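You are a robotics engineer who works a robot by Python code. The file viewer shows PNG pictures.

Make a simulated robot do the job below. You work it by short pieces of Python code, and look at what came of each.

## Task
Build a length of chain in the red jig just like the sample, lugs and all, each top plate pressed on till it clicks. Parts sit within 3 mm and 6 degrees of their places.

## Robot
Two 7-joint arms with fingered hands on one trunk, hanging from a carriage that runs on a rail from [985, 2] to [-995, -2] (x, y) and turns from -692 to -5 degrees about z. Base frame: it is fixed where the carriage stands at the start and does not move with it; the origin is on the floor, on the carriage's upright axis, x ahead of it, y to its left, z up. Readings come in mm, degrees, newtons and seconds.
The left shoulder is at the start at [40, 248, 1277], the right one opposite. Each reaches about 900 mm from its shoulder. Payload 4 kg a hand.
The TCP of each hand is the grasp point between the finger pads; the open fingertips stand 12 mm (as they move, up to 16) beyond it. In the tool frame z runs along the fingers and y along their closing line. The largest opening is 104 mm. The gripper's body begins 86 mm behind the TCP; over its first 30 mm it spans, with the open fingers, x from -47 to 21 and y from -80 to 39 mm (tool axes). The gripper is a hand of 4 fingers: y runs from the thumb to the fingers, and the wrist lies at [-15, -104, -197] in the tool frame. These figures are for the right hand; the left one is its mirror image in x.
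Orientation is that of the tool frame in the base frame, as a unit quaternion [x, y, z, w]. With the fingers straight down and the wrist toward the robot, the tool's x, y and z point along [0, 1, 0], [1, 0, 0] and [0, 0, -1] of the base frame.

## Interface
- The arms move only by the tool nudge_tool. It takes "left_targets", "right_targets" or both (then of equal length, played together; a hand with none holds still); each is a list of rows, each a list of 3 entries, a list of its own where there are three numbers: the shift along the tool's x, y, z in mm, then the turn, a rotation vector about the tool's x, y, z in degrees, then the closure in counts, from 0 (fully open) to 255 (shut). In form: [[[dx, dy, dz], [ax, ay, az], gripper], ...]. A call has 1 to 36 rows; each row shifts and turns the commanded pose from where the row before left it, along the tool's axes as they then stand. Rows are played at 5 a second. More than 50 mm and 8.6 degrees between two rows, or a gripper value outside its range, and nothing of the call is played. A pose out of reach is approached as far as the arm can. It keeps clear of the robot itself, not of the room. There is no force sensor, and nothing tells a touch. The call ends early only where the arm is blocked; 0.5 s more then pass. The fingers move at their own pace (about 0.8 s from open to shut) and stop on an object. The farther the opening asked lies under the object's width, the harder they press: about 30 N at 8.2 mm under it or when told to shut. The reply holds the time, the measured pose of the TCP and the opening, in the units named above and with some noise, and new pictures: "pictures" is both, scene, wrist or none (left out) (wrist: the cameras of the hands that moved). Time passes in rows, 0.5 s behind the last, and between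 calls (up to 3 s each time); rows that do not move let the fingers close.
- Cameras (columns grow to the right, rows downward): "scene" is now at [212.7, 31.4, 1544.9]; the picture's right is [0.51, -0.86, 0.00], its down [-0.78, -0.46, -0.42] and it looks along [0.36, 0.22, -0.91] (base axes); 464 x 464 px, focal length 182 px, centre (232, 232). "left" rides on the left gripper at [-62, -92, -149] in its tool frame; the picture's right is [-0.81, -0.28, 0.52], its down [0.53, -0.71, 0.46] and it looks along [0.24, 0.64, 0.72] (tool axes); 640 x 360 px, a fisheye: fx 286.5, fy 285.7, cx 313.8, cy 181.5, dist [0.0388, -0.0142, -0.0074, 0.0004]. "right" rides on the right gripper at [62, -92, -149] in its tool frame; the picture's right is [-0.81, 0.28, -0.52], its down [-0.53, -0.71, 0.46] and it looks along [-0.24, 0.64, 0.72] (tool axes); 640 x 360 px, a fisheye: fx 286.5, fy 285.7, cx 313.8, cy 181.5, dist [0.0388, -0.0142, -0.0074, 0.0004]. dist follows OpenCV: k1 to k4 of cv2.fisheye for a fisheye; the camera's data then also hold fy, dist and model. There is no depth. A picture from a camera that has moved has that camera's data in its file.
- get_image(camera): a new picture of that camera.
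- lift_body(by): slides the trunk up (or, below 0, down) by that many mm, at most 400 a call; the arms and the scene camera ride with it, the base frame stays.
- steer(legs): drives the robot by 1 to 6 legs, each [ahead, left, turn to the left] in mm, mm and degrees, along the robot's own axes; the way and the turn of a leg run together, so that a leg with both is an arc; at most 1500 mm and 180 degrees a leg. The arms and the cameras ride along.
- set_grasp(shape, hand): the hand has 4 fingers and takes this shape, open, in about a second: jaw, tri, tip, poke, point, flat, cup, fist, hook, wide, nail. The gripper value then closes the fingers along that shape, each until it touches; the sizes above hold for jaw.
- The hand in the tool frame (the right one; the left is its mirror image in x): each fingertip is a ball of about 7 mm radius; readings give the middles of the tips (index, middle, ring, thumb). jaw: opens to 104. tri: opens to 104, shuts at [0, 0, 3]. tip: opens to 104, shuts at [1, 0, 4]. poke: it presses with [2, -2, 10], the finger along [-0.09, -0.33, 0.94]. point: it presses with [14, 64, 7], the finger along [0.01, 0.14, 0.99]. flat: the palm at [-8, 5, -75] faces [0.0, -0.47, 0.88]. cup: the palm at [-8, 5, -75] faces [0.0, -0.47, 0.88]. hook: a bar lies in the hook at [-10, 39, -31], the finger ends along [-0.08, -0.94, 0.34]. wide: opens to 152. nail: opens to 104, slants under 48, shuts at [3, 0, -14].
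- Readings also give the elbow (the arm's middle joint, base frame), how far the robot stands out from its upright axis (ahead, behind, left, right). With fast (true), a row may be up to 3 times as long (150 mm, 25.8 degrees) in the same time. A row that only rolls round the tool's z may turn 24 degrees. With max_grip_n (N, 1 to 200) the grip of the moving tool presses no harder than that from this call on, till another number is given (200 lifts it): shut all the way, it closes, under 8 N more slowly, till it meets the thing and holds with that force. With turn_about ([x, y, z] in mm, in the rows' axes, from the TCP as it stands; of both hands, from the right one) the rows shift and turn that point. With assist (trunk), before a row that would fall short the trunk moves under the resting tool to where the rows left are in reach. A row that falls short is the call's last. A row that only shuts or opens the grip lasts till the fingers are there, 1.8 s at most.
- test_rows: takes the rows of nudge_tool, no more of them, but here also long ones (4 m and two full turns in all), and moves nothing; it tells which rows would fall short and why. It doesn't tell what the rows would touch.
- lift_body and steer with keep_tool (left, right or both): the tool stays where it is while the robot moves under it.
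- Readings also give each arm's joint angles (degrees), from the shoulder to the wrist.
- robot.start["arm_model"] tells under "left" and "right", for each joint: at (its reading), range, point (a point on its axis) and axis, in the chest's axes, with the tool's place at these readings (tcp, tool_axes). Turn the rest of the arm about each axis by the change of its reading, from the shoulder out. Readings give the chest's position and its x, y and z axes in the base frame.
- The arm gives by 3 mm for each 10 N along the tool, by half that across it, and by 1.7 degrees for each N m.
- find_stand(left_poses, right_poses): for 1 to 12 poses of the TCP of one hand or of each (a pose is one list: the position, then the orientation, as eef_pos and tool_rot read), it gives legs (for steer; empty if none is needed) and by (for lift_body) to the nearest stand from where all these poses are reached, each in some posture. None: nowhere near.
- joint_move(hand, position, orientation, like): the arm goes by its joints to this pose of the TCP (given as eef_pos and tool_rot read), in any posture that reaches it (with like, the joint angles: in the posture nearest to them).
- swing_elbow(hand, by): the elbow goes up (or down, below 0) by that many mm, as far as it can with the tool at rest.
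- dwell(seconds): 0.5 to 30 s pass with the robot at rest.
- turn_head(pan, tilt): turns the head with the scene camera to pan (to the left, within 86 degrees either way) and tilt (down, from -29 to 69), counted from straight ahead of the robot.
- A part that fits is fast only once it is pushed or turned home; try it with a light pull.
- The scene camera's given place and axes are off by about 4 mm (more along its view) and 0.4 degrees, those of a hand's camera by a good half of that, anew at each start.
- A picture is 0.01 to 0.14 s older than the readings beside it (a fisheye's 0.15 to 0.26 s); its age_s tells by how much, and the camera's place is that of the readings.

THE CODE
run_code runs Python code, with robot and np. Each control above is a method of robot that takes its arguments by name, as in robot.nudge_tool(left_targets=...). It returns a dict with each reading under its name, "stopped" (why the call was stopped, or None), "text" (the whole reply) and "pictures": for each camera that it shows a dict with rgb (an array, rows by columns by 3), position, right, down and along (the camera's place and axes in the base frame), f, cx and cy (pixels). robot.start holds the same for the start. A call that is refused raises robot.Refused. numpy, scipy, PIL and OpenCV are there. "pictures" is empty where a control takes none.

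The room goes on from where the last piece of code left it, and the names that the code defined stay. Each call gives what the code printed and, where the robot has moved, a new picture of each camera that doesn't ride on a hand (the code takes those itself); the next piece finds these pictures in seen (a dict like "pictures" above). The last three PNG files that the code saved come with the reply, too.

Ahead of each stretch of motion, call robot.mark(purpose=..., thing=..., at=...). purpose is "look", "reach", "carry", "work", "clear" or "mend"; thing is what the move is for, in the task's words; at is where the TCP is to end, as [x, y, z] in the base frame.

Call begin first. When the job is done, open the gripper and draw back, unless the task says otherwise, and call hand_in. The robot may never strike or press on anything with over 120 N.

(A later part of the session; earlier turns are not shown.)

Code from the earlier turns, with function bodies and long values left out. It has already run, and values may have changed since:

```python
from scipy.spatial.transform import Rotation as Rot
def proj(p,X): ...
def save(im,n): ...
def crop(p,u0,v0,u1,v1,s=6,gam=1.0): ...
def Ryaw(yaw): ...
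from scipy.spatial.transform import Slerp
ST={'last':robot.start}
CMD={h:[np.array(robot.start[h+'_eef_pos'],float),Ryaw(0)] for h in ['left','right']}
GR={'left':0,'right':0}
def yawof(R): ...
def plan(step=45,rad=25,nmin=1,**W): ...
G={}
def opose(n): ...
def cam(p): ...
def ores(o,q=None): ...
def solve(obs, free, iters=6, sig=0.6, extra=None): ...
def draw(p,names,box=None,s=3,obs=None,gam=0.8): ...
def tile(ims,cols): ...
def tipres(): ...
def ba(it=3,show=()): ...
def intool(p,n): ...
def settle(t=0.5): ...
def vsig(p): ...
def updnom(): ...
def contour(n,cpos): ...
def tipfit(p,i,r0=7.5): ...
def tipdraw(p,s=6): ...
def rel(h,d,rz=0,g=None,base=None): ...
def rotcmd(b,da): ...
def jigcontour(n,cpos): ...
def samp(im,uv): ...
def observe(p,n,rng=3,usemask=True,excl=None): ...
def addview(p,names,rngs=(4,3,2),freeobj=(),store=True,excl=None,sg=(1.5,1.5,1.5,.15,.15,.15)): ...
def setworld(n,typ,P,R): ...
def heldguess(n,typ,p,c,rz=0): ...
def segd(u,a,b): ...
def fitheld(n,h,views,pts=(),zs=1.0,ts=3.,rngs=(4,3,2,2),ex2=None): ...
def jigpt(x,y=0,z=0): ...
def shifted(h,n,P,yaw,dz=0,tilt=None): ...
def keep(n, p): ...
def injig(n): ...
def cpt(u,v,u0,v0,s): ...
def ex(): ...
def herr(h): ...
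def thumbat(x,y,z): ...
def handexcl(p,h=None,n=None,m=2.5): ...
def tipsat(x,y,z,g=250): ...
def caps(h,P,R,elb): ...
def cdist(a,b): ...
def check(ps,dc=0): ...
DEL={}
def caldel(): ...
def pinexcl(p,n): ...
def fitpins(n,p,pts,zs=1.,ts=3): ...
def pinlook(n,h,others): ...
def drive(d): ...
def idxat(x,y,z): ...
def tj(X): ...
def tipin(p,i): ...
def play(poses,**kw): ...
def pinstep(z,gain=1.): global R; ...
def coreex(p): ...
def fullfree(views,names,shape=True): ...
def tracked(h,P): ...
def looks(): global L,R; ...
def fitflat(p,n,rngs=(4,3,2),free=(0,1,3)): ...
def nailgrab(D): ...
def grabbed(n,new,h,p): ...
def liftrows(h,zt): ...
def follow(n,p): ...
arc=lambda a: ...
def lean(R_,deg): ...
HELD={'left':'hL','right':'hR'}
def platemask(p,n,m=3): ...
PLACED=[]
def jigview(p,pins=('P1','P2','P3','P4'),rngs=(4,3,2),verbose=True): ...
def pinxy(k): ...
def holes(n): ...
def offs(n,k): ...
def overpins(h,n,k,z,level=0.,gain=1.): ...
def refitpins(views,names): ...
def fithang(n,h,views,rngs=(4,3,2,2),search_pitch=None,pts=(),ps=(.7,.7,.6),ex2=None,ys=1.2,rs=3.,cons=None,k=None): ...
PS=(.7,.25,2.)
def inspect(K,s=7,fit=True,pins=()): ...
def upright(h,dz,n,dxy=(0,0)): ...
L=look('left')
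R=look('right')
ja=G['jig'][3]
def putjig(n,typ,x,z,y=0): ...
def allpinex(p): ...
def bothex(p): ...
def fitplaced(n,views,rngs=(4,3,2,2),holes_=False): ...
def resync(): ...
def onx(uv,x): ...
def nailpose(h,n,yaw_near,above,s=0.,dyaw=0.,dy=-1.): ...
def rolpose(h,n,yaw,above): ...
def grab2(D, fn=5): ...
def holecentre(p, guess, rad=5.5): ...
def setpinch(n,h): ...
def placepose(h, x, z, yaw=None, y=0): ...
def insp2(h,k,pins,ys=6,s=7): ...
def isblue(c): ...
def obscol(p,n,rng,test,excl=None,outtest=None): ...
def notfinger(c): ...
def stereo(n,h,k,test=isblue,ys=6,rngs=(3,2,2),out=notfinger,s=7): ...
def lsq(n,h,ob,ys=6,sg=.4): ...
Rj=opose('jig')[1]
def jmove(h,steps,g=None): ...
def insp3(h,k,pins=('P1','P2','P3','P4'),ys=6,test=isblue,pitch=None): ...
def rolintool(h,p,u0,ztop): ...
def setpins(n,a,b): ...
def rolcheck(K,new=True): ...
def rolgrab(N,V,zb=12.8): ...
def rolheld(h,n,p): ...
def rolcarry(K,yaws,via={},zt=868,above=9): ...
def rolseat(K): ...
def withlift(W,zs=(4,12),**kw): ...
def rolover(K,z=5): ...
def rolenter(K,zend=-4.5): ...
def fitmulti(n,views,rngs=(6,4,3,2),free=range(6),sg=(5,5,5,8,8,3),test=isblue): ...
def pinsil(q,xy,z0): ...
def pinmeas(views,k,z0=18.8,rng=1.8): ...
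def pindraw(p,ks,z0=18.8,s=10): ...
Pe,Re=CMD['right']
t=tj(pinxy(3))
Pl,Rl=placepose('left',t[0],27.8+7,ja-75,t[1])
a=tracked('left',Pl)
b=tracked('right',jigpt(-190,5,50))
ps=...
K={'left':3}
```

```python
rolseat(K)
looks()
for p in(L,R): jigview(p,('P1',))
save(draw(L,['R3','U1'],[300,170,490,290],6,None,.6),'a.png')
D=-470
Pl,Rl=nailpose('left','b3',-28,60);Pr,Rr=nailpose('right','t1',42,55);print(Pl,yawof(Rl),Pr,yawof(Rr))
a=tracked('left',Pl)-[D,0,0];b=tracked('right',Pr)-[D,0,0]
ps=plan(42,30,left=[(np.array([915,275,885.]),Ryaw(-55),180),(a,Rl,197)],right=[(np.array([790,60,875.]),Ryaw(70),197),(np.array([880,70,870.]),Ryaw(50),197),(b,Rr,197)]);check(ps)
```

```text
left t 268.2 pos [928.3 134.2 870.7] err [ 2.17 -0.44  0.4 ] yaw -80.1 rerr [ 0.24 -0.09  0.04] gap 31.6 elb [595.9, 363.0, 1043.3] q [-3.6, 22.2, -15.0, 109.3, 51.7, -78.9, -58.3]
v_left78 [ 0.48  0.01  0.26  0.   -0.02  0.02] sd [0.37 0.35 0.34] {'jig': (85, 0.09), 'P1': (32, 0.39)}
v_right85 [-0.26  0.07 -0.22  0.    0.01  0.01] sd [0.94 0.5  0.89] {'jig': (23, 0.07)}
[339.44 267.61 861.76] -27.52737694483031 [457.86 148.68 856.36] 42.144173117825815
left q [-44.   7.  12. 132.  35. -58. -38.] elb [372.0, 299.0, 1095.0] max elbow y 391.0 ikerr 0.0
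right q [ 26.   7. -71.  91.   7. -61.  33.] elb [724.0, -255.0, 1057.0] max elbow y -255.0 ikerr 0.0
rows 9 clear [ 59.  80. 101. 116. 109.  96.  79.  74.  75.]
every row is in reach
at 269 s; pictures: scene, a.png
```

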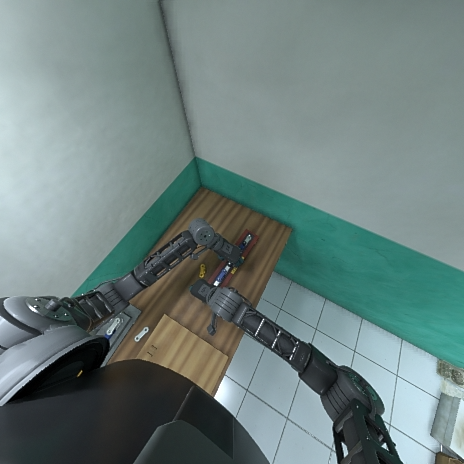

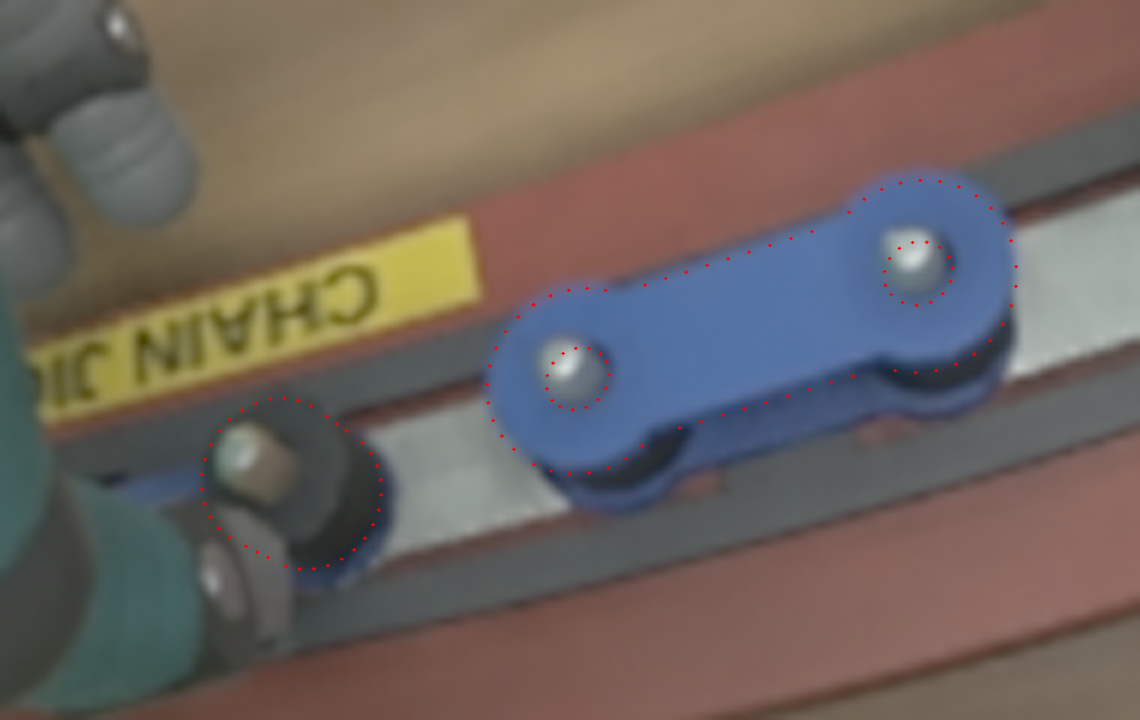

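```python
D=-540
a=tracked('left',Pl)-[D,0,0];b=tracked('right',Pr)-[D,0,0]
ps=plan(42,30,left=[(np.array([915,225,885.]),Ryaw(-45),180),(a,Rl,197)],right=[(np.array([810,80,878.]),Ryaw(70),197),(np.array([930,85,878.]),Ryaw(50),197),(b+[0,0,8],Rr,197)]);check(ps)
robot.mark(purpose='reach',thing='blue plate and plain top plate',at=Pl.tolist())
play(ps);assert ST['last']['left_elbow'][1]<412
r=robot.set_grasp(shape='nail',hand='left');ST['last']=r;GR['left']=0
drive(D);looks()
addview(L,['b2','b3','g1','t1'],store=False);addview(R,['t1','g1','t2','b3'],freeobj=['t1'],store=False);print(G['t1'],herr('left'),herr('right'))
save(np.vstack([draw(L,['b2','b3','g1','t1'],[0,0,640,360],1.5),draw(R,['t1','g1','t2','b3'],[0,0,640,360],1.5)]),'a.png')
```

```text
left q [-31.  12.   8. 125.  33. -62. -31.] elb [439.0, 323.0, 1059.0] max elbow y 365.0 ikerr 0.0
right q [ 33.   4. -68.  81.  16. -57.  27.] elb [761.0, -239.0, 1080.0] max elbow y -239.0 ikerr 0.0
rows 9 clear [48. 50. 44. 29. 29. 42. 53. 68. 76.]
every row is in reach
left t 271.2 pos [879.  266.6 863.3] err [ 1.46 -1.47  1.16] yaw -27.5 rerr [ 0.47 -0.12  0.04] gap 25.4 elb [439.8, 326.2, 1062.9] q [-32.3, 12.4, 9.3, 125.6, 32.5, -61.5, -30.0]
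right t 271.2 pos [998.5 149.7 864.5] err [ 5.07 -3.64  3.36] yaw 41.9 rerr [ 0.35  0.22 -0.2 ] gap 22.3 elb [757.3, -242.0, 1084.1] q [33.7, 2.7, -68.6, 79.6, 17.0, -56.5, 26.0]
chest [-4.4, 1.3, 1346.5] [515.0, 165.0, 385.0, 316.0]
left t 275.6 pos [341.1 265.3 862.6] err [ 1.22 -1.51  0.46] yaw -27.7 rerr [ 0.51  0.04 -0.03] gap 91.1 elb [-99.9, 325.2, 1064.1] q [-32.2, 12.4, 9.3, 125.6, 32.5, -61.5, -30.0]
right t 275.6 pos [459.5 146.2 864. ] err [ 4.09 -5.52  2.86] yaw 41.8 rerr [ 0.26  0.01 -0.12] gap 22.3 elb [221.2, -241.5, 1084.1] q [33.8, 2.8, -68.6, 79.6, 17.0, -56.3, 25.9]
v_left79 [-1.2   0.52 -0.2  -0.05  0.01  0.05] {'b2': (87, 0.25), 'b3': (83, 0.17), 'g1': (81, 0.19), 't1': (90, 0.18)}
v_right86 [-1.41 -0.16 -1.59 -0.04 -0.07  0.02] {'t1': (62, 0.1), 'g1': (81, 0.19), 't2': (90, 0.12), 'b3': (90, 0.39)}
[456.49 146.9    0.   -47.83   0.     0.  ] [ 0.32 -2.83  0.37] [ 3.35 -5.51  2.85]
at 278 s; pictures: scene, a.png
```

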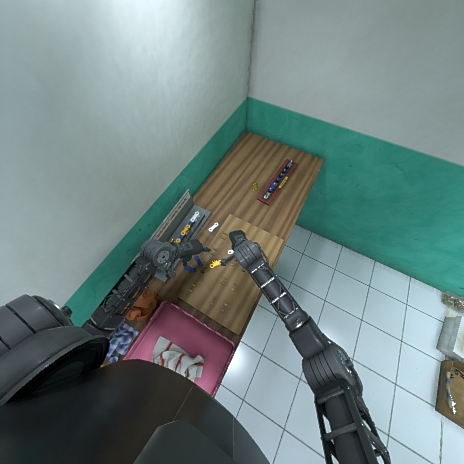

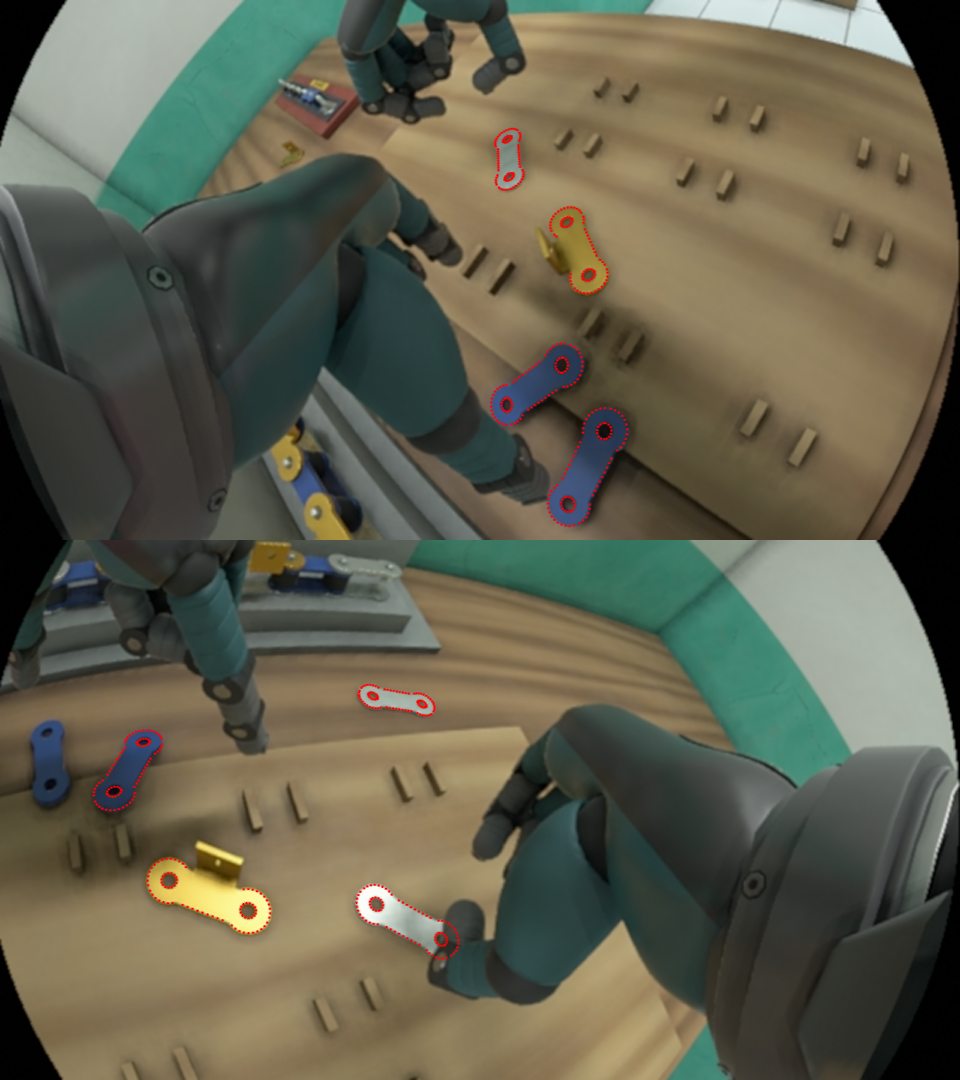

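```python
Pl,Rl=nailpose('left','b3',-28,11,dy=0);Pr,Rr=nailpose('right','t1',42,8,dyaw=10,dy=-.5)
def slowdown(h,P,Rr,g=197,fs=(.03,.1,.22,.4,.62,.85,1)):
    P0,R0=CMD[h];sl=Slerp([0,1],Rot.from_matrix([R0,Rr]));out=[]
    for f in fs:
        e=min(1,f*2.2+.15);X=P0+(P-P0)*[e,e,f];out.append((X,sl(e).as_matrix(),g))
    return out
ps={'left':slowdown('left',tracked('left',Pl),Rl),'right':slowdown('right',tracked('right',Pr),Rr)}
robot.mark(purpose='reach',thing='blue plate and plain top plate',at=Pl.tolist())
play(ps);looks()
addview(L,['b2','g1'],store=False);addview(R,['g1','t2'],store=False)
o=fitflat(R,'t1');print('t1 in tool',intool(R,'t1')[0]-DEL['right'],intool(R,'t1')[1],ST['last']['right_fingertips'])
o2=fitflat(L,'b3');print('b3 in tool',intool(L,'b3')[0]-DEL['left'],intool(L,'b3')[1],ST['last']['left_fingertips'])
save(tile([draw(L,['b3'],[280,160,420,300],6,[o2]),draw(R,['t1'],[220,160,360,300],6,[o])],2),'a.png')
```

```text
left t 280.1 pos [340.3 270.1 814.1] err [ 2.07 -0.8   1.72] yaw -27.7 rerr [ 0.51  0.04 -0.21] gap 25.2 elb [-95.8, 325.9, 1066.3] q [-31.8, 12.6, 7.9, 117.4, 34.0, -54.4, -33.8]
right t 280.1 pos [457.4 149.5 808.8] err [ 3.83 -4.42  2.29] yaw 52.3 rerr [ 0.18 -0.18  0.12] gap 22.3 elb [220.5, -232.1, 1083.2] q [34.6, 1.4, -71.6, 68.5, 26.4, -44.5, 11.7]
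v_left80 [-0.74 -0.09  0.78 -0.12 -0.03  0.04] {'b2': (90, 0.32), 'g1': (81, 0.27)}
v_right87 [-1.54  0.35 -0.63  0.01 -0.05 -0.06] {'g1': (81, 0.17), 't2': (90, 0.14)}
t1 [456.52 146.96   0.   -47.53   0.     0.  ] 47 0.09
t1 in tool [ 0.2  -0.88 -0.21] 9.630214942918542 [[3.0, 19.1, -12.9], [-8.8, -4.0, -46.6], [-24.6, -7.1, -56.3], [1.8, -19.9, -14.9]]
b3 [336.46 265.35  -0.61  62.53  15.83  -5.92] 52 0.38
b3 in tool [-3.83  0.77  5.18] -0.16467851774838493 [[-1.9, 18.9, -14.5], [9.4, -3.5, -47.0], [25.3, -7.1, -55.0], [-2.2, -19.6, -14.8]]
at 281 s; pictures: scene, a.png
```

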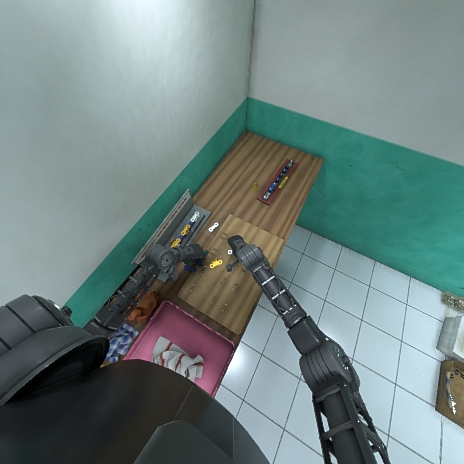

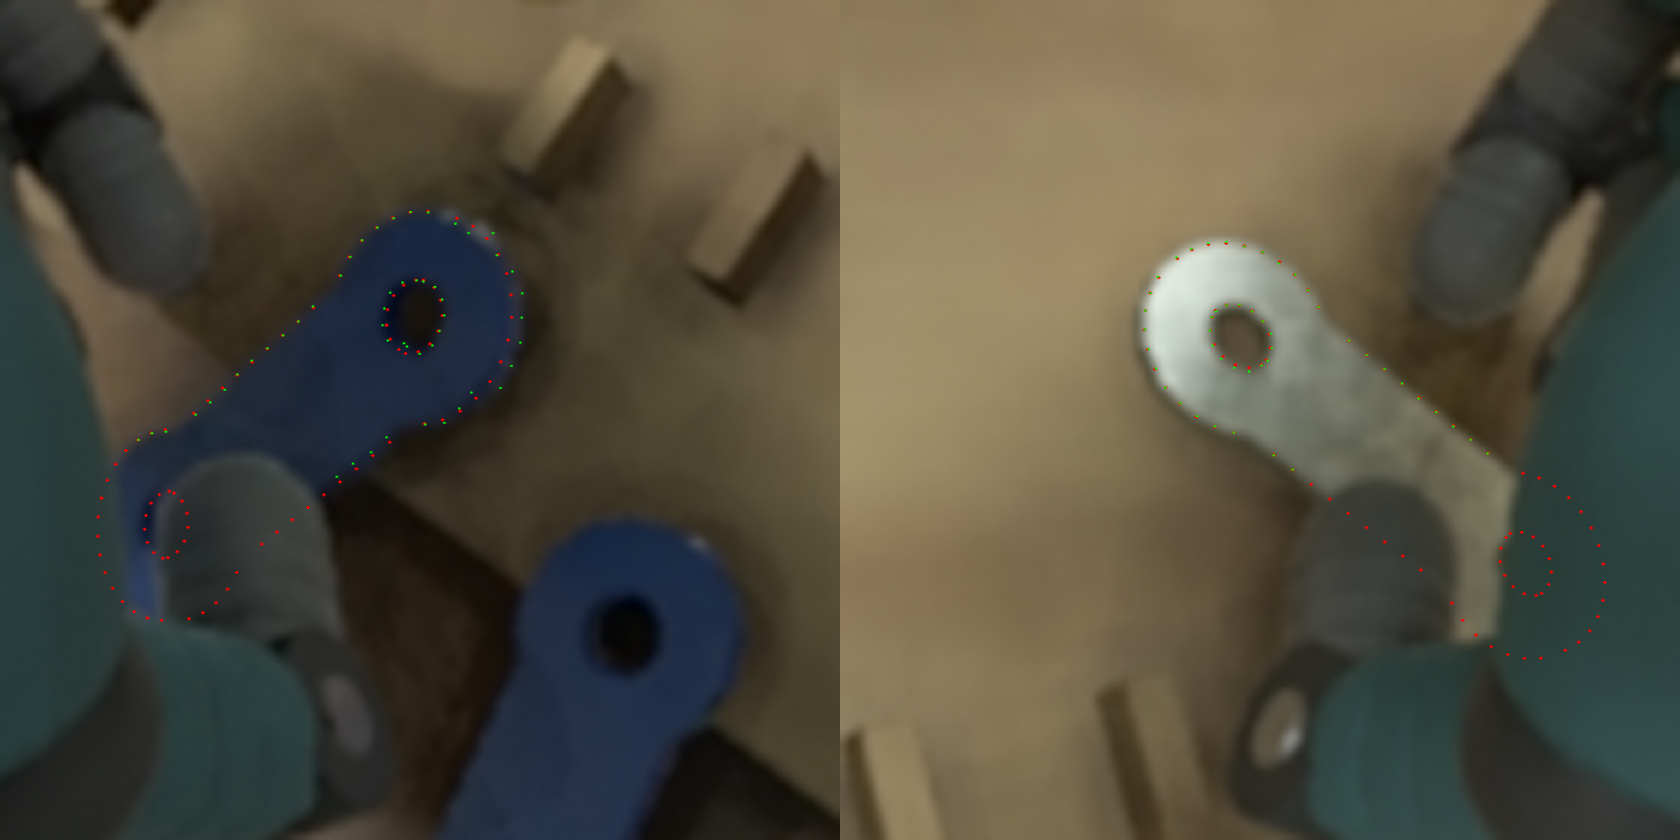

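```python
grab2({'left':([-.3,1.1,11.3],1.5),'right':([-.3,-.5,7.5],2.)})
addview(L,['b2','g1'],store=False);addview(R,['g1','t2'],store=False)
G['t1'][3]=-41;o=fitflat(R,'t1',(6,4,3,2));print('t1 in tool',intool(R,'t1')[0]-DEL['right'],intool(R,'t1')[1])
o2=fitflat(L,'b3',(5,4,3,2),(0,1,3,4));print('b3 in tool',intool(L,'b3')[0]-DEL['left'],intool(L,'b3')[1])
save(tile([draw(L,['b3'],[290,170,390,270],8,[o2],.6),draw(R,['t1'],[240,180,340,280],8,[o])],2),'a.png')
```

```text
left t 282.9 pos [340.  270.3 803. ] err [0.93 0.17 3.42] yaw -27.6 rerr [ 0.47 -0.12 -0.11] gap 10.6 elb [-93.1, 325.3, 1063.1] q [-31.4, 12.6, 7.3, 115.3, 34.3, -52.6, -34.8]
right t 282.9 pos [459.5 150.5 801.9] err [ 6.   -2.84  4.89] yaw 52.1 rerr [ 0.43 -0.15 -0.09] gap 14.0 elb [218.7, -230.6, 1082.7] q [34.3, 0.9, -71.7, 66.8, 26.4, -43.1, 11.2]
[(11.5, [[-4.2, 10.1, -13.7], [8.3, -4.1, -55.0], [24.7, -6.6, -62.4], [-2.7, -16.7, -14.3]]), (14.0, [[3.2, 13.4, -14.1], [-8.7, -2.9, -56.9], [-24.7, -5.6, -63.9], [3.0, -14.5, -14.8]])]
v_left81 [-0.84 -0.14 -0.67 -0.12 -0.03  0.01] {'b2': (90, 0.3), 'g1': (80, 0.25)}
v_right88 [-0.39  0.83 -0.68 -0.03 -0.07 -0.15] {'g1': (81, 0.16), 't2': (90, 0.16)}
t1 [458.21 148.67   0.   -42.38   0.     0.  ] 39 0.13
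t1 in tool [ 0.57  0.56 -7.79] 4.411022412331249
b3 [335.1  265.5   -0.61  64.22  17.22  -5.92] 12 0.52
b3 in tool [-5.43 -1.64 -6.66] -1.8157544974363446
at 283 s; pictures: scene, a.png
```

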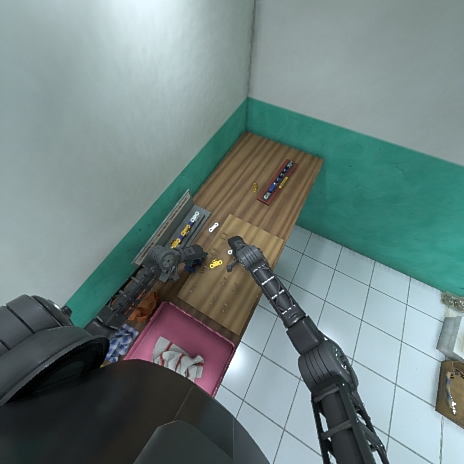

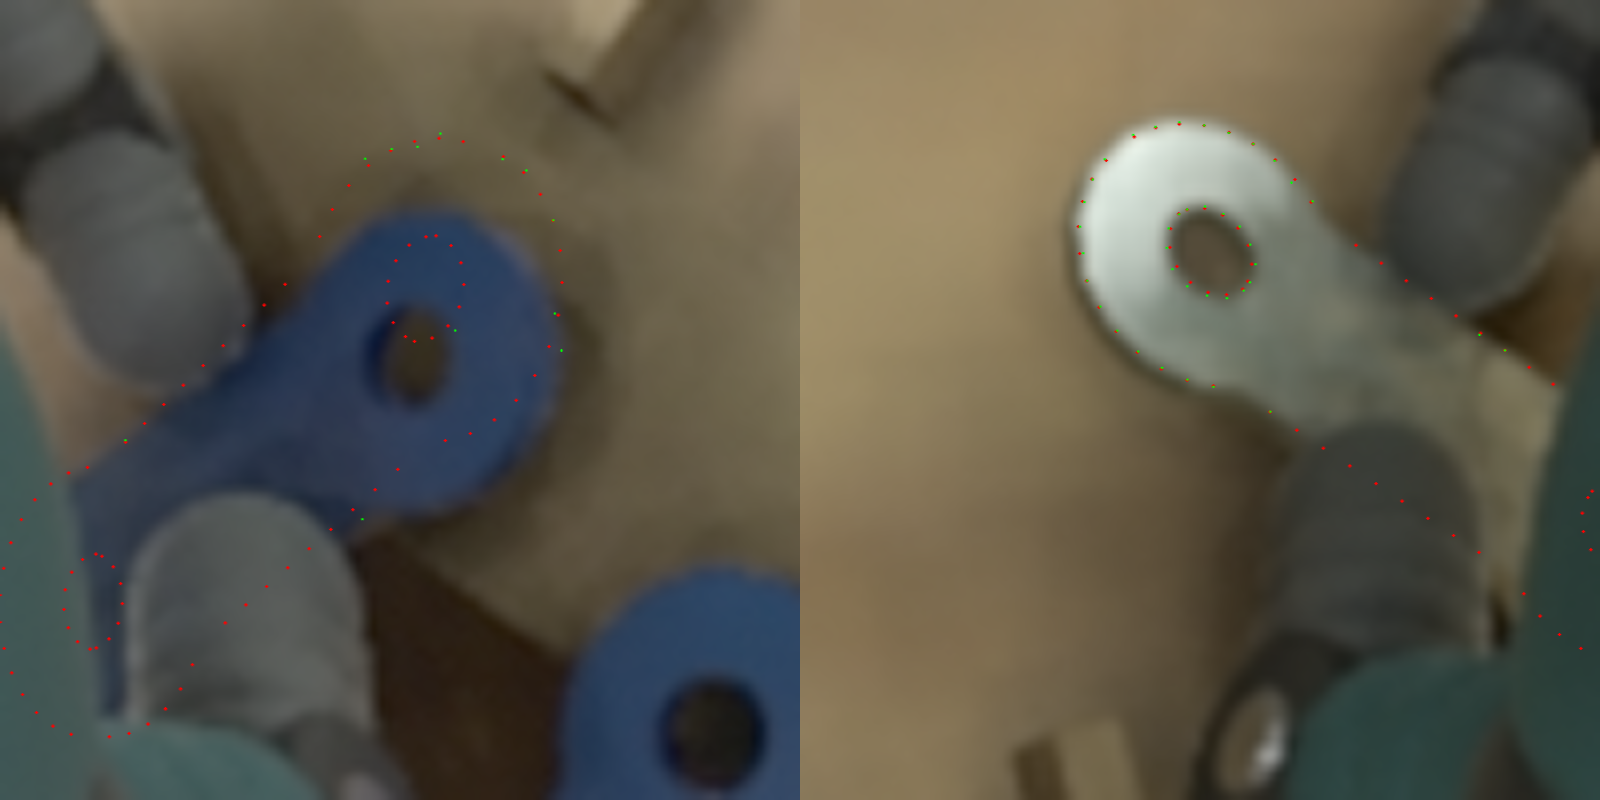

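```python
def gridfit(n,p,grids,excl):
    import itertools
    g0=G[n].copy();best=[]
    for d in itertools.product(*grids):
        G[n][:]=g0+d;o=obscol(p,n,2,isblue,excl)
        if o: o['bias']=False;best.append((np.exp(-ores(o)**2/2).sum(),G[n].copy()))
    best.sort(key=lambda t:-t[0]);G[n][:]=best[0][1];print([(round(s,1),g.round(1)) for s,g in best[:4]])
G['b3'][:]=[336.4,265.3,0,62.5,0,0]
ex_=handexcl(L,'left','b3')
gridfit('b3',L,[(-3,-1.5,0,1.5,3),(-3,-1.5,0,1.5,3),(0,),(-8,-4,0,4),(0,8),(0,)],ex_)
for rng in(3,2,2):
    o2=observe(L,'b3',rng,False,ex_);solve([o2],{'b3':([0,1,3,4,5],None,[3,3,3,3,3])},3)
print(G['b3'],'b3 in tool',intool(L,'b3')[0]-DEL['left'],intool(L,'b3')[1],np.median(np.abs(ores(o2))))
save(draw(L,['b3'],[290,170,390,270],8,[o2],.6),'a.png')
```

```text
[(np.float64(22.1), array([336.4, 268.3,   0. ,  54.5,   8. ,   0. ])), (np.float64(18.7), array([339.4, 268.3,   0. ,  54.5,   0. ,   0. ])), (np.float64(16.1), array([337.9, 268.3,   0. ,  54.5,   8. ,   0. ])), (np.float64(15.2), array([334.9, 268.3,   0. ,  62.5,   8. ,   0. ]))]
[336.3  270.     0.    58.7    7.97  -7.27] b3 in tool [-0.88 -2.66 -7.23] 3.7093000468879893 0.38333429477340586
at 283 s; pictures: a.png
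```

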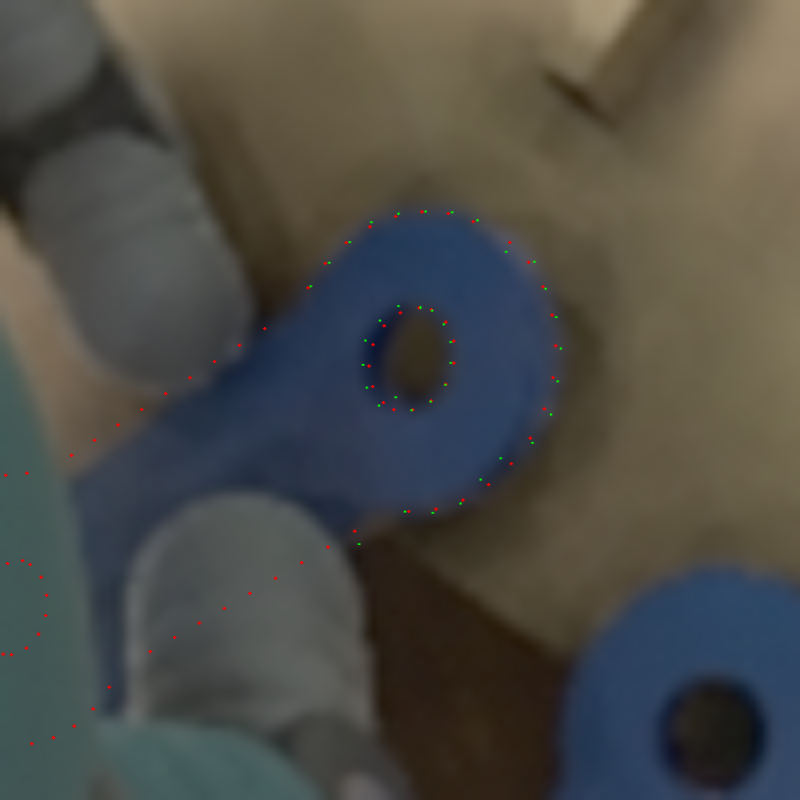

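```python
for rng in(4,3,2,2):
    ob=[observe(L,'b3',rng,False,ex_),obscol(R,'b3',rng,isblue,lambda X,uv,T:T==1)];ob=[o for o in ob if o];sd=solve(ob,{'b3':(range(6),None,[3,3,3,5,5,3])},3)
print(G['b3'],sd,'b3 in tool',intool(L,'b3')[0]-DEL['left'],intool(L,'b3')[1],[(len(o['uv']),np.median(np.abs(ores(o)))) for o in ob])
c=proj(cam(R),opose('b3')[0]).astype(int)
save(tile([draw(L,['b3'],[290,170,390,270],8,ob,.6),draw(R,['b3'],[max(0,c[0]-50),c[1]-50,max(0,c[0]-50)+100,c[1]+50],8,ob,.6)],2),'a.png')
```

```text
[336.67 269.39  -2.34  57.72  13.59  -7.84] {'b3': array([0.11, 0.12, 0.13, 0.4 , 0.29, 0.94])} b3 in tool [-1.27 -2.05 -4.9 ] 4.6882449676175355 [(41, np.float64(0.38044206307806777)), (43, np.float64(0.1873668050096201))]
at 283 s; pictures: a.png
```

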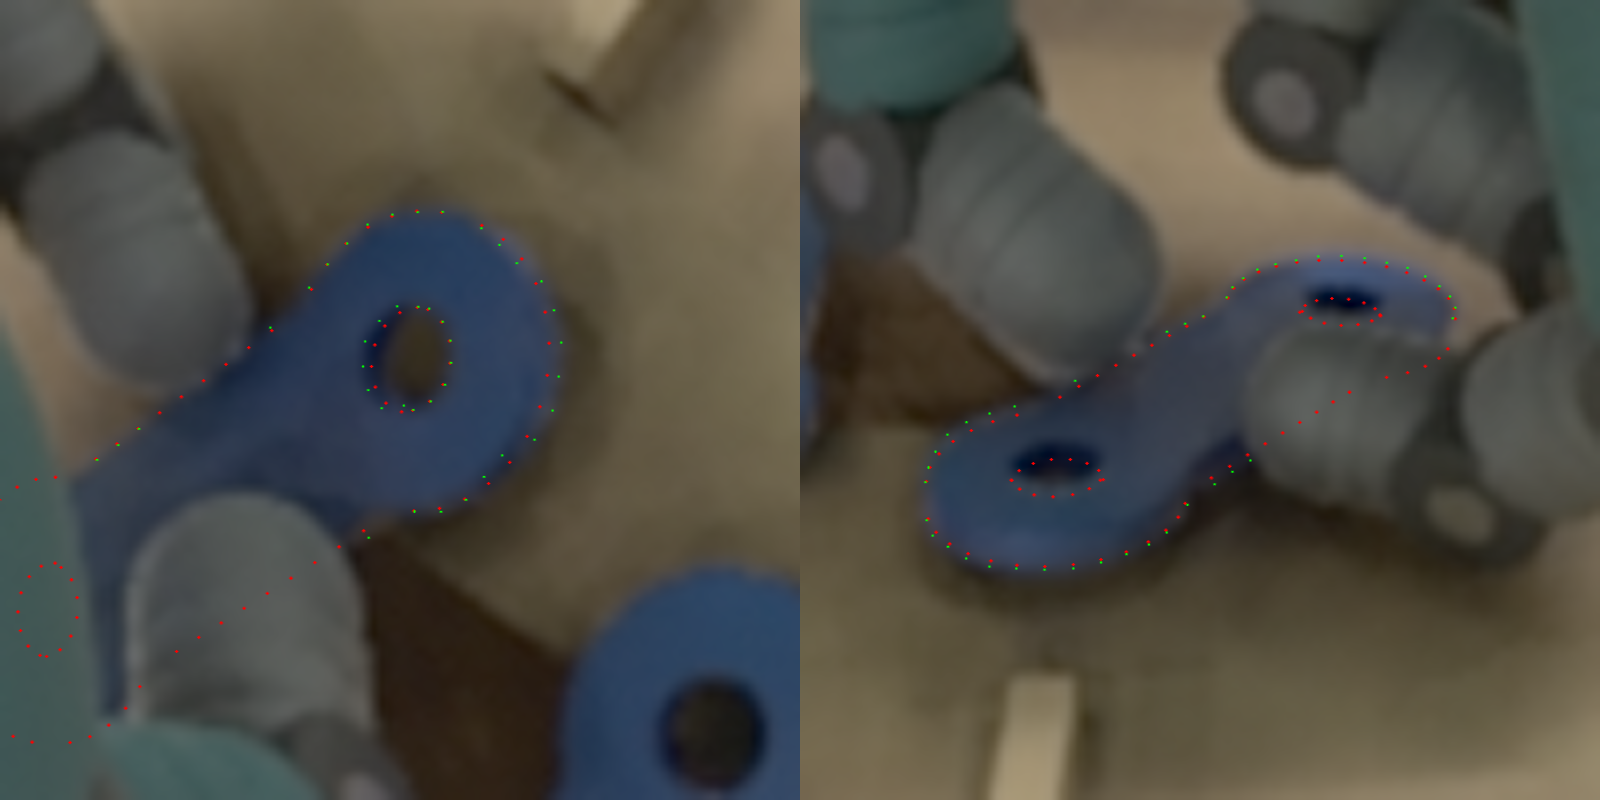

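```python
robot.mark(purpose='mend',thing='blue plate that slid in the pinch',at=CMD['left'][0].tolist())
play({'left':[rel('left',[0,0,0],g=200),rel('left',[2.3,-1.,0],g=200),rel('left',[2.3,-1.,.8],g=200)]})
def fitb3():
    ex_=handexcl(L,'left','b3')
    for rng in(4,3,2,2):
        ob=[observe(L,'b3',rng,False,ex_),obscol(R,'b3',rng,isblue,lambda X,uv,T:T==1)];ob=[o for o in ob if o];sd=solve(ob,{'b3':(range(6),None,[3,3,3,5,5,3])},3)
    print(G['b3'],'b3 in tool',intool(L,'b3')[0]-DEL['left'],intool(L,'b3')[1],[(len(o['uv']),round(float(np.median(np.abs(ores(o)))),2)) for o in ob],ST['last']['left_fingertips'],ST['last']['left_finger_gap'])
    c=proj(cam(R),opose('b3')[0]).astype(int)
    save(tile([draw(L,['b3'],[290,170,390,270],8,ob,.6),draw(R,['b3'],[max(0,c[0]-50),c[1]-50,max(0,c[0]-50)+100,c[1]+50],8,ob,.6)],2),'a.png')
looks();addview(L,['b2','g1'],store=False);addview(R,['g1','t2'],store=False);fitb3()
```

```text
left t 284.9 pos [341.6 271.4 802.7] err [ 2.35 -1.23  3.92] yaw -27.6 rerr [ 0.28 -0.23 -0.05] gap 20.5 elb [-92.2, 326.6, 1062.6] q [-31.4, 12.8, 7.4, 115.0, 34.7, -52.4, -35.0]
v_left82 [ 0.56 -0.74 -0.26 -0.13 -0.09  0.02] {'b2': (83, 0.39), 'g1': (81, 0.27)}
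v_right89 [-0.46  0.79 -0.76 -0.02 -0.07 -0.14] {'g1': (81, 0.15), 't2': (90, 0.17)}
[336.4  269.27  -2.    57.29  13.57  -7.11] b3 in tool [-1.69 -2.19 -6.18] 5.008257524908501 [(46, 0.53), (45, 0.29)] [[-4.5, 15.7, -14.0], [8.3, -4.1, -55.0], [24.7, -6.6, -62.4], [-3.5, -19.8, -14.5]] 20.2
at 285 s; pictures: scene, a.png
```

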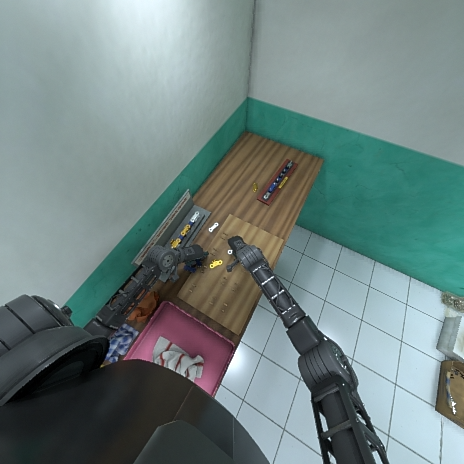

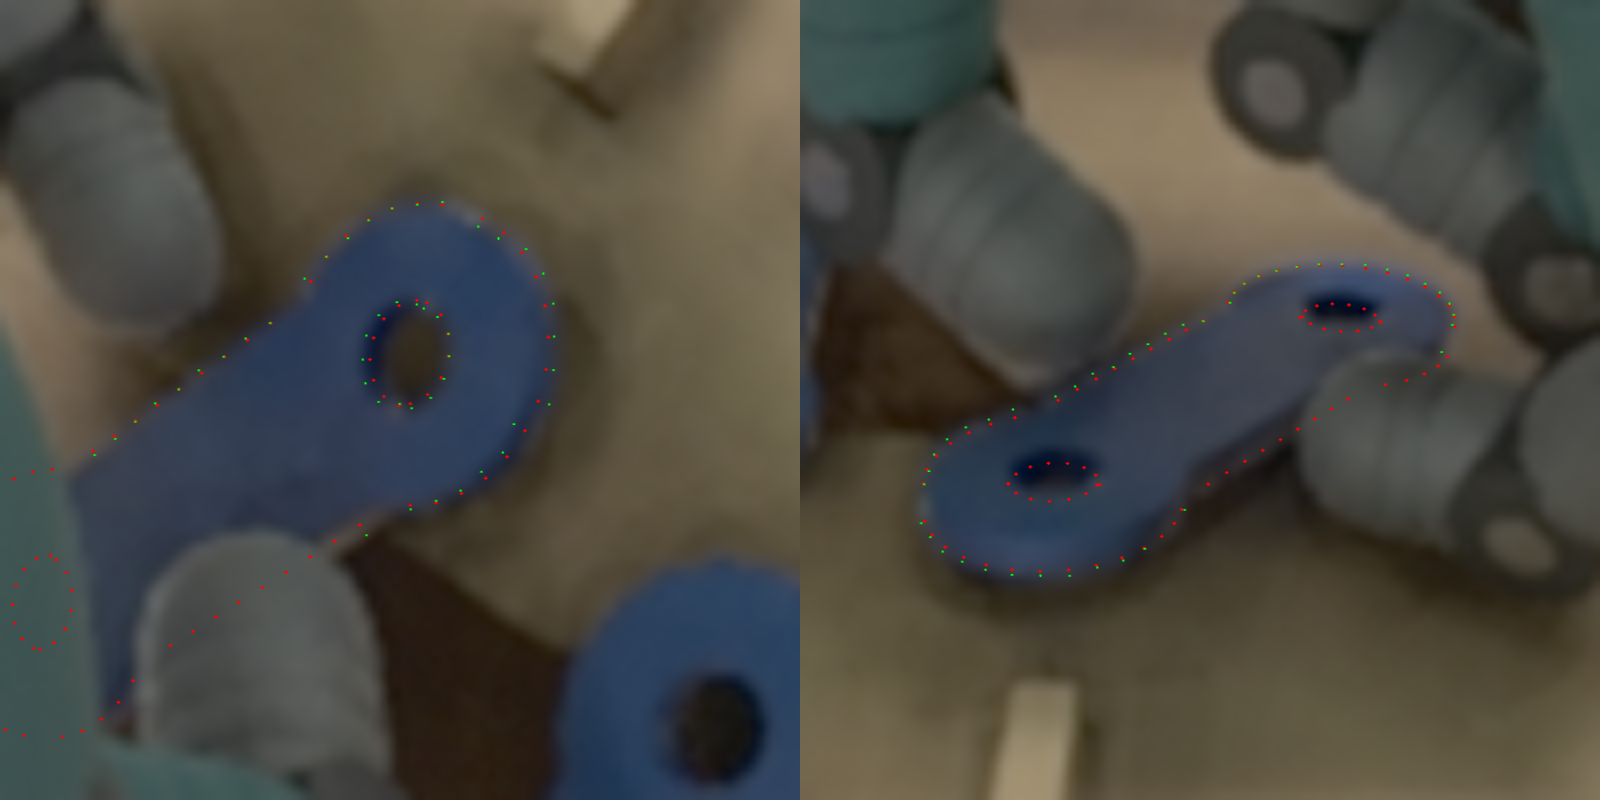

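```python
play({'left':[rel('left',[.8,0,-2.],g=200),rel('left',[2.1,0,-1.5],g=200),rel('left',[2.1,0,0],g=200),rel('left',[2.1,0,0],g=255)]})
looks();addview(L,['b2','g1'],store=False);addview(R,['g1','t2'],store=False);fitb3()
```

```text
left t 287.4 pos [342.  274.  802.5] err [ 1.78 -0.49  3.72] yaw -27.6 rerr [ 0.22 -0.14 -0.05] gap 11.8 elb [-91.0, 328.2, 1062.3] q [-31.2, 13.0, 7.5, 114.8, 35.0, -52.5, -35.0]
v_left83 [-0.79  0.36 -1.25 -0.14 -0.04  0.05] {'b2': (90, 0.31), 'g1': (81, 0.22)}
v_right90 [-0.4   0.83 -0.75 -0.02 -0.07 -0.14] {'g1': (81, 0.16), 't2': (90, 0.14)}
[338.71 269.77  -2.33  59.54  13.38  -7.57] b3 in tool [-3.44 -0.4  -5.32] 2.8674751771242484 [(42, 0.33), (37, 0.2)] [[-3.9, 12.0, -13.6], [8.9, -4.2, -55.0], [24.9, -6.4, -63.2], [-3.5, -15.3, -15.0]] 11.7
at 288 s; pictures: scene, a.png
```

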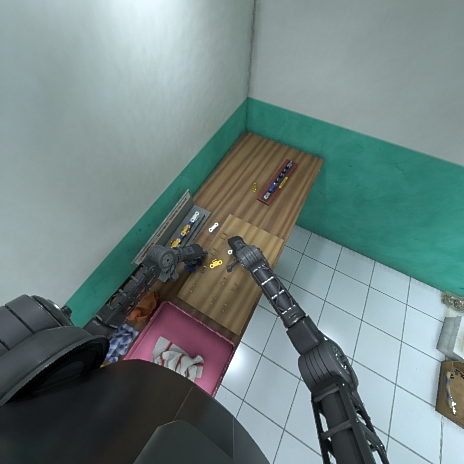

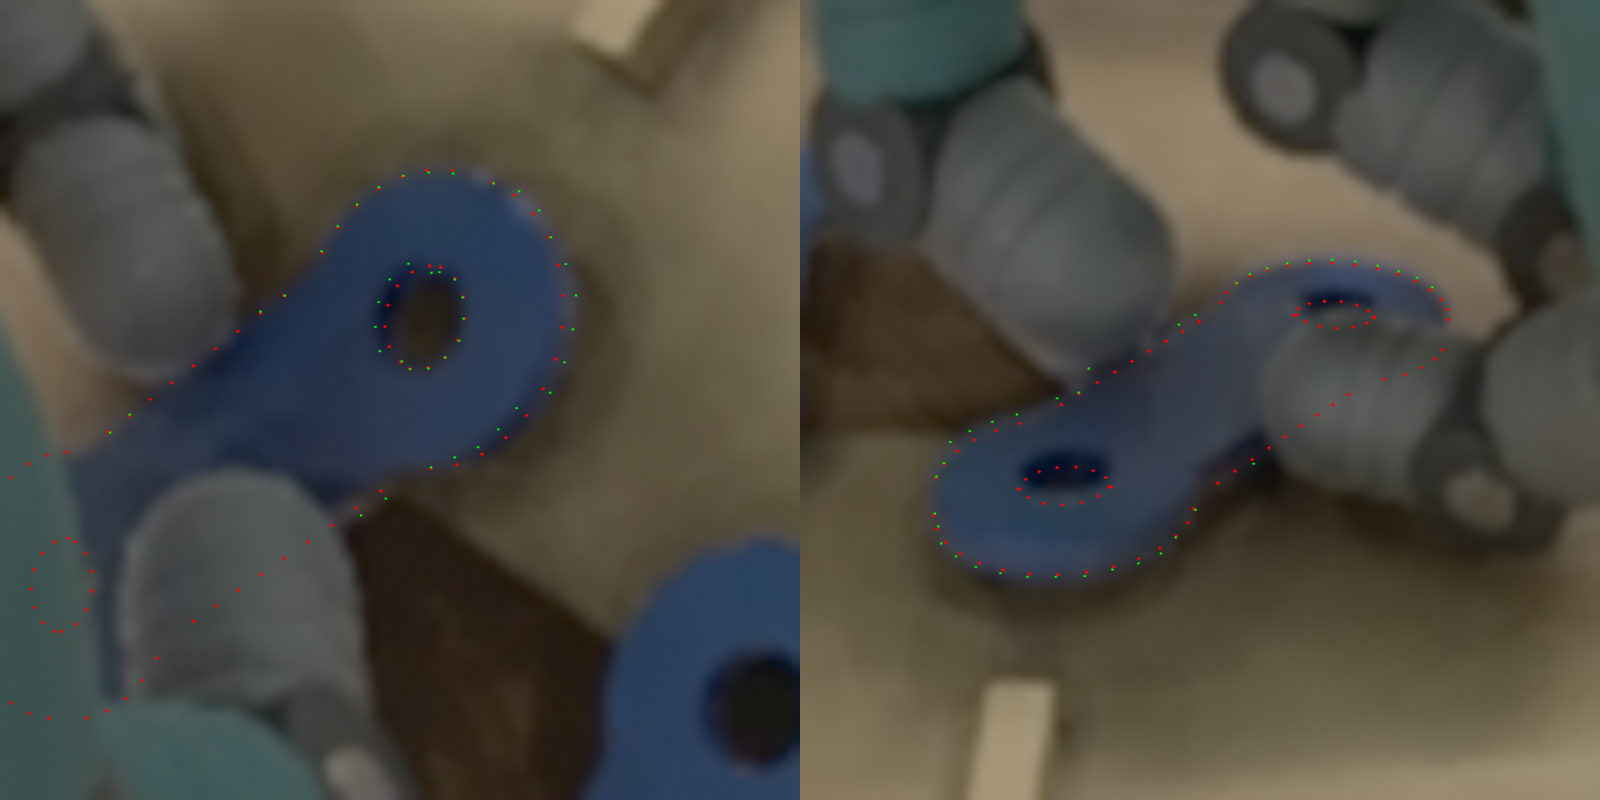

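```python
grabbed('b3','hL','left',L);setpinch('hL','left');fitflat(R,'t1',(3,2));grabbed('t1','hR','right',R);setpinch('hR','right');HELD.update(left='hL',right='hR')
robot.mark(purpose='carry',thing='upper blue plate and plain top plate',at=jigpt(80,0,50).tolist())
play({h:[(CMD[h][0]+[0,0,z],CMD[h][1],255) for z in(4,11,19,27,33)] for h in CMD})
looks();print([(ST['last'][h+'_finger_gap'],ST['last'][h+'_fingertips']) for h in CMD])
addview(L,['b2','g1'],store=False);addview(R,['g1','t2'],store=False);follow('hL',L);follow('hR',R)
o=fithang('hR','right',[R],search_pitch=range(-40,41,4),ps=PS,ys=6)
o2=fithang('hL','left',[L],search_pitch=range(-40,41,4),ps=(.7,1.,2.),ys=6,rs=6)
for rng in(5,3,2):
    o3=obscol(R,'hL',rng,isblue,lambda X,uv,T:T==1);ob=o2+[o3]
    solve(ob,{'hL':(range(6),None,[3,3,3,5,5,3])},3)
print(G['hL'],intool(L,'hL'));keep('hL',L);c=proj(cam(R),opose('hL')[0]).astype(int)
save(tile([draw(L,['hL'],[290,170,390,270],6,ob,.6),draw(R,['hL'],[max(0,c[0]-50),c[1]-50,max(0,c[0]-50)+100,c[1]+50],6,ob,.6),draw(R,['hR'],[240,180,340,280],6,o)],3),'a.png')
```

```text
hL pinch at [ 0.14 -0.14  1.26]
t1 [458.13 148.63   0.   -42.65   0.     0.  ] 39 0.12
hR pinch at [0.31 0.02 1.2 ]
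left t 289.3 pos [340.3 273.8 833.6] err [ 0.08 -0.69  1.82] yaw -27.7 rerr [ 0.51  0.04 -0.21] gap 0.1 elb [-95.5, 328.5, 1065.5] q [-32.1, 13.0, 9.2, 120.5, 34.3, -57.2, -32.8]
right t 289.3 pos [459.  148.1 830.9] err [ 5.5  -5.24  0.89] yaw 52.1 rerr [ 0.22 -0.07 -0.09] gap 11.5 elb [223.3, -240.4, 1086.3] q [35.1, 2.6, -70.7, 72.9, 26.4, -48.0, 12.4]
[(0.1, [[-4.4, 4.0, -14.0], [8.3, -4.1, -48.4], [25.3, -6.8, -57.3], [-1.8, -7.0, -15.1]]), (11.9, [[3.4, 12.3, -13.3], [-8.7, -2.9, -56.9], [-24.7, -5.6, -63.9], [3.0, -15.5, -15.4]])]
v_left84 [ 0.37  0.04 -0.41 -0.04  0.01 -0.01] {'b2': (90, 0.19), 'g1': (81, 0.19)}
v_right91 [-0.83 -0.32 -0.49  0.04 -0.15 -0.1 ] {'g1': (81, 0.16), 't2': (90, 0.15)}
hR [456.89 147.71 837.67 -42.03  -2.43  -2.81] sd [0.33 0.24 0.82 2.3  2.78 1.61] [(39, 0.18)] pinch now [-0.13 -0.45 -7.68] y axis [-4.22  3.07]
hL [336.49 270.05 837.44  61.06  11.2    3.9 ] sd [0.83 0.64 1.47 3.01 3.74 3.71] [(16, 0.68)] pinch now [-3.69 -1.47 -5.18] y axis [ 2.09 -3.67]
Traceback (most recent call last):
  File "code150", line 10, in <module>
    solve(ob,{'hL':(range(6),None,[3,3,3,5,5,3])},3)
    ~~~~~^^^^^^^^^^^^^^^^^^^^^^^^^^^^^^^^^^^^^^^^^^^
  File "code10", line 100, in solve
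    deps=[{o['n'],shkey(o['n']),'zs','mount_'+o['p']['h'],vkey(o['p'])} for o in obs]
           ~^^^^^
TypeError: 'NoneType' object is not subscriptable
at 290 s; pictures: scene
```

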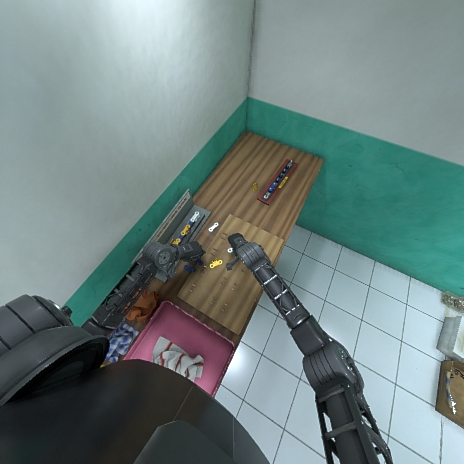

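```python
HELD['left']=None
save(tile([crop(L,280,170,460,330,5,.6),crop(R,0,90,180,250,5,.6)],2),'a.png')
for rng in(6,4,3,2,2):
    ob=[obscol(L,'b3',rng,isblue,handexcl(L,'left','b3')),obscol(R,'b3',rng,isblue,lambda X,uv,T:T==1)];ob=[o for o in ob if o];sd=solve(ob,{'b3':(range(6),None,[3,3,3,5,5,3])},3)
print(G['b3'],[(len(o['uv']),round(float(np.median(np.abs(ores(o)))),2)) for o in ob])
save(tile([draw(L,['b3'],[280,170,460,330],5,ob,.6),draw(R,['b3'],[0,90,180,250],5,ob,.6)],2),'b.png')
```

```text
[336.13 269.01  -1.57  82.58  14.21   0.05] [(54, 0.28), (60, 0.22)]
at 290 s; pictures: a.png, b.png
```

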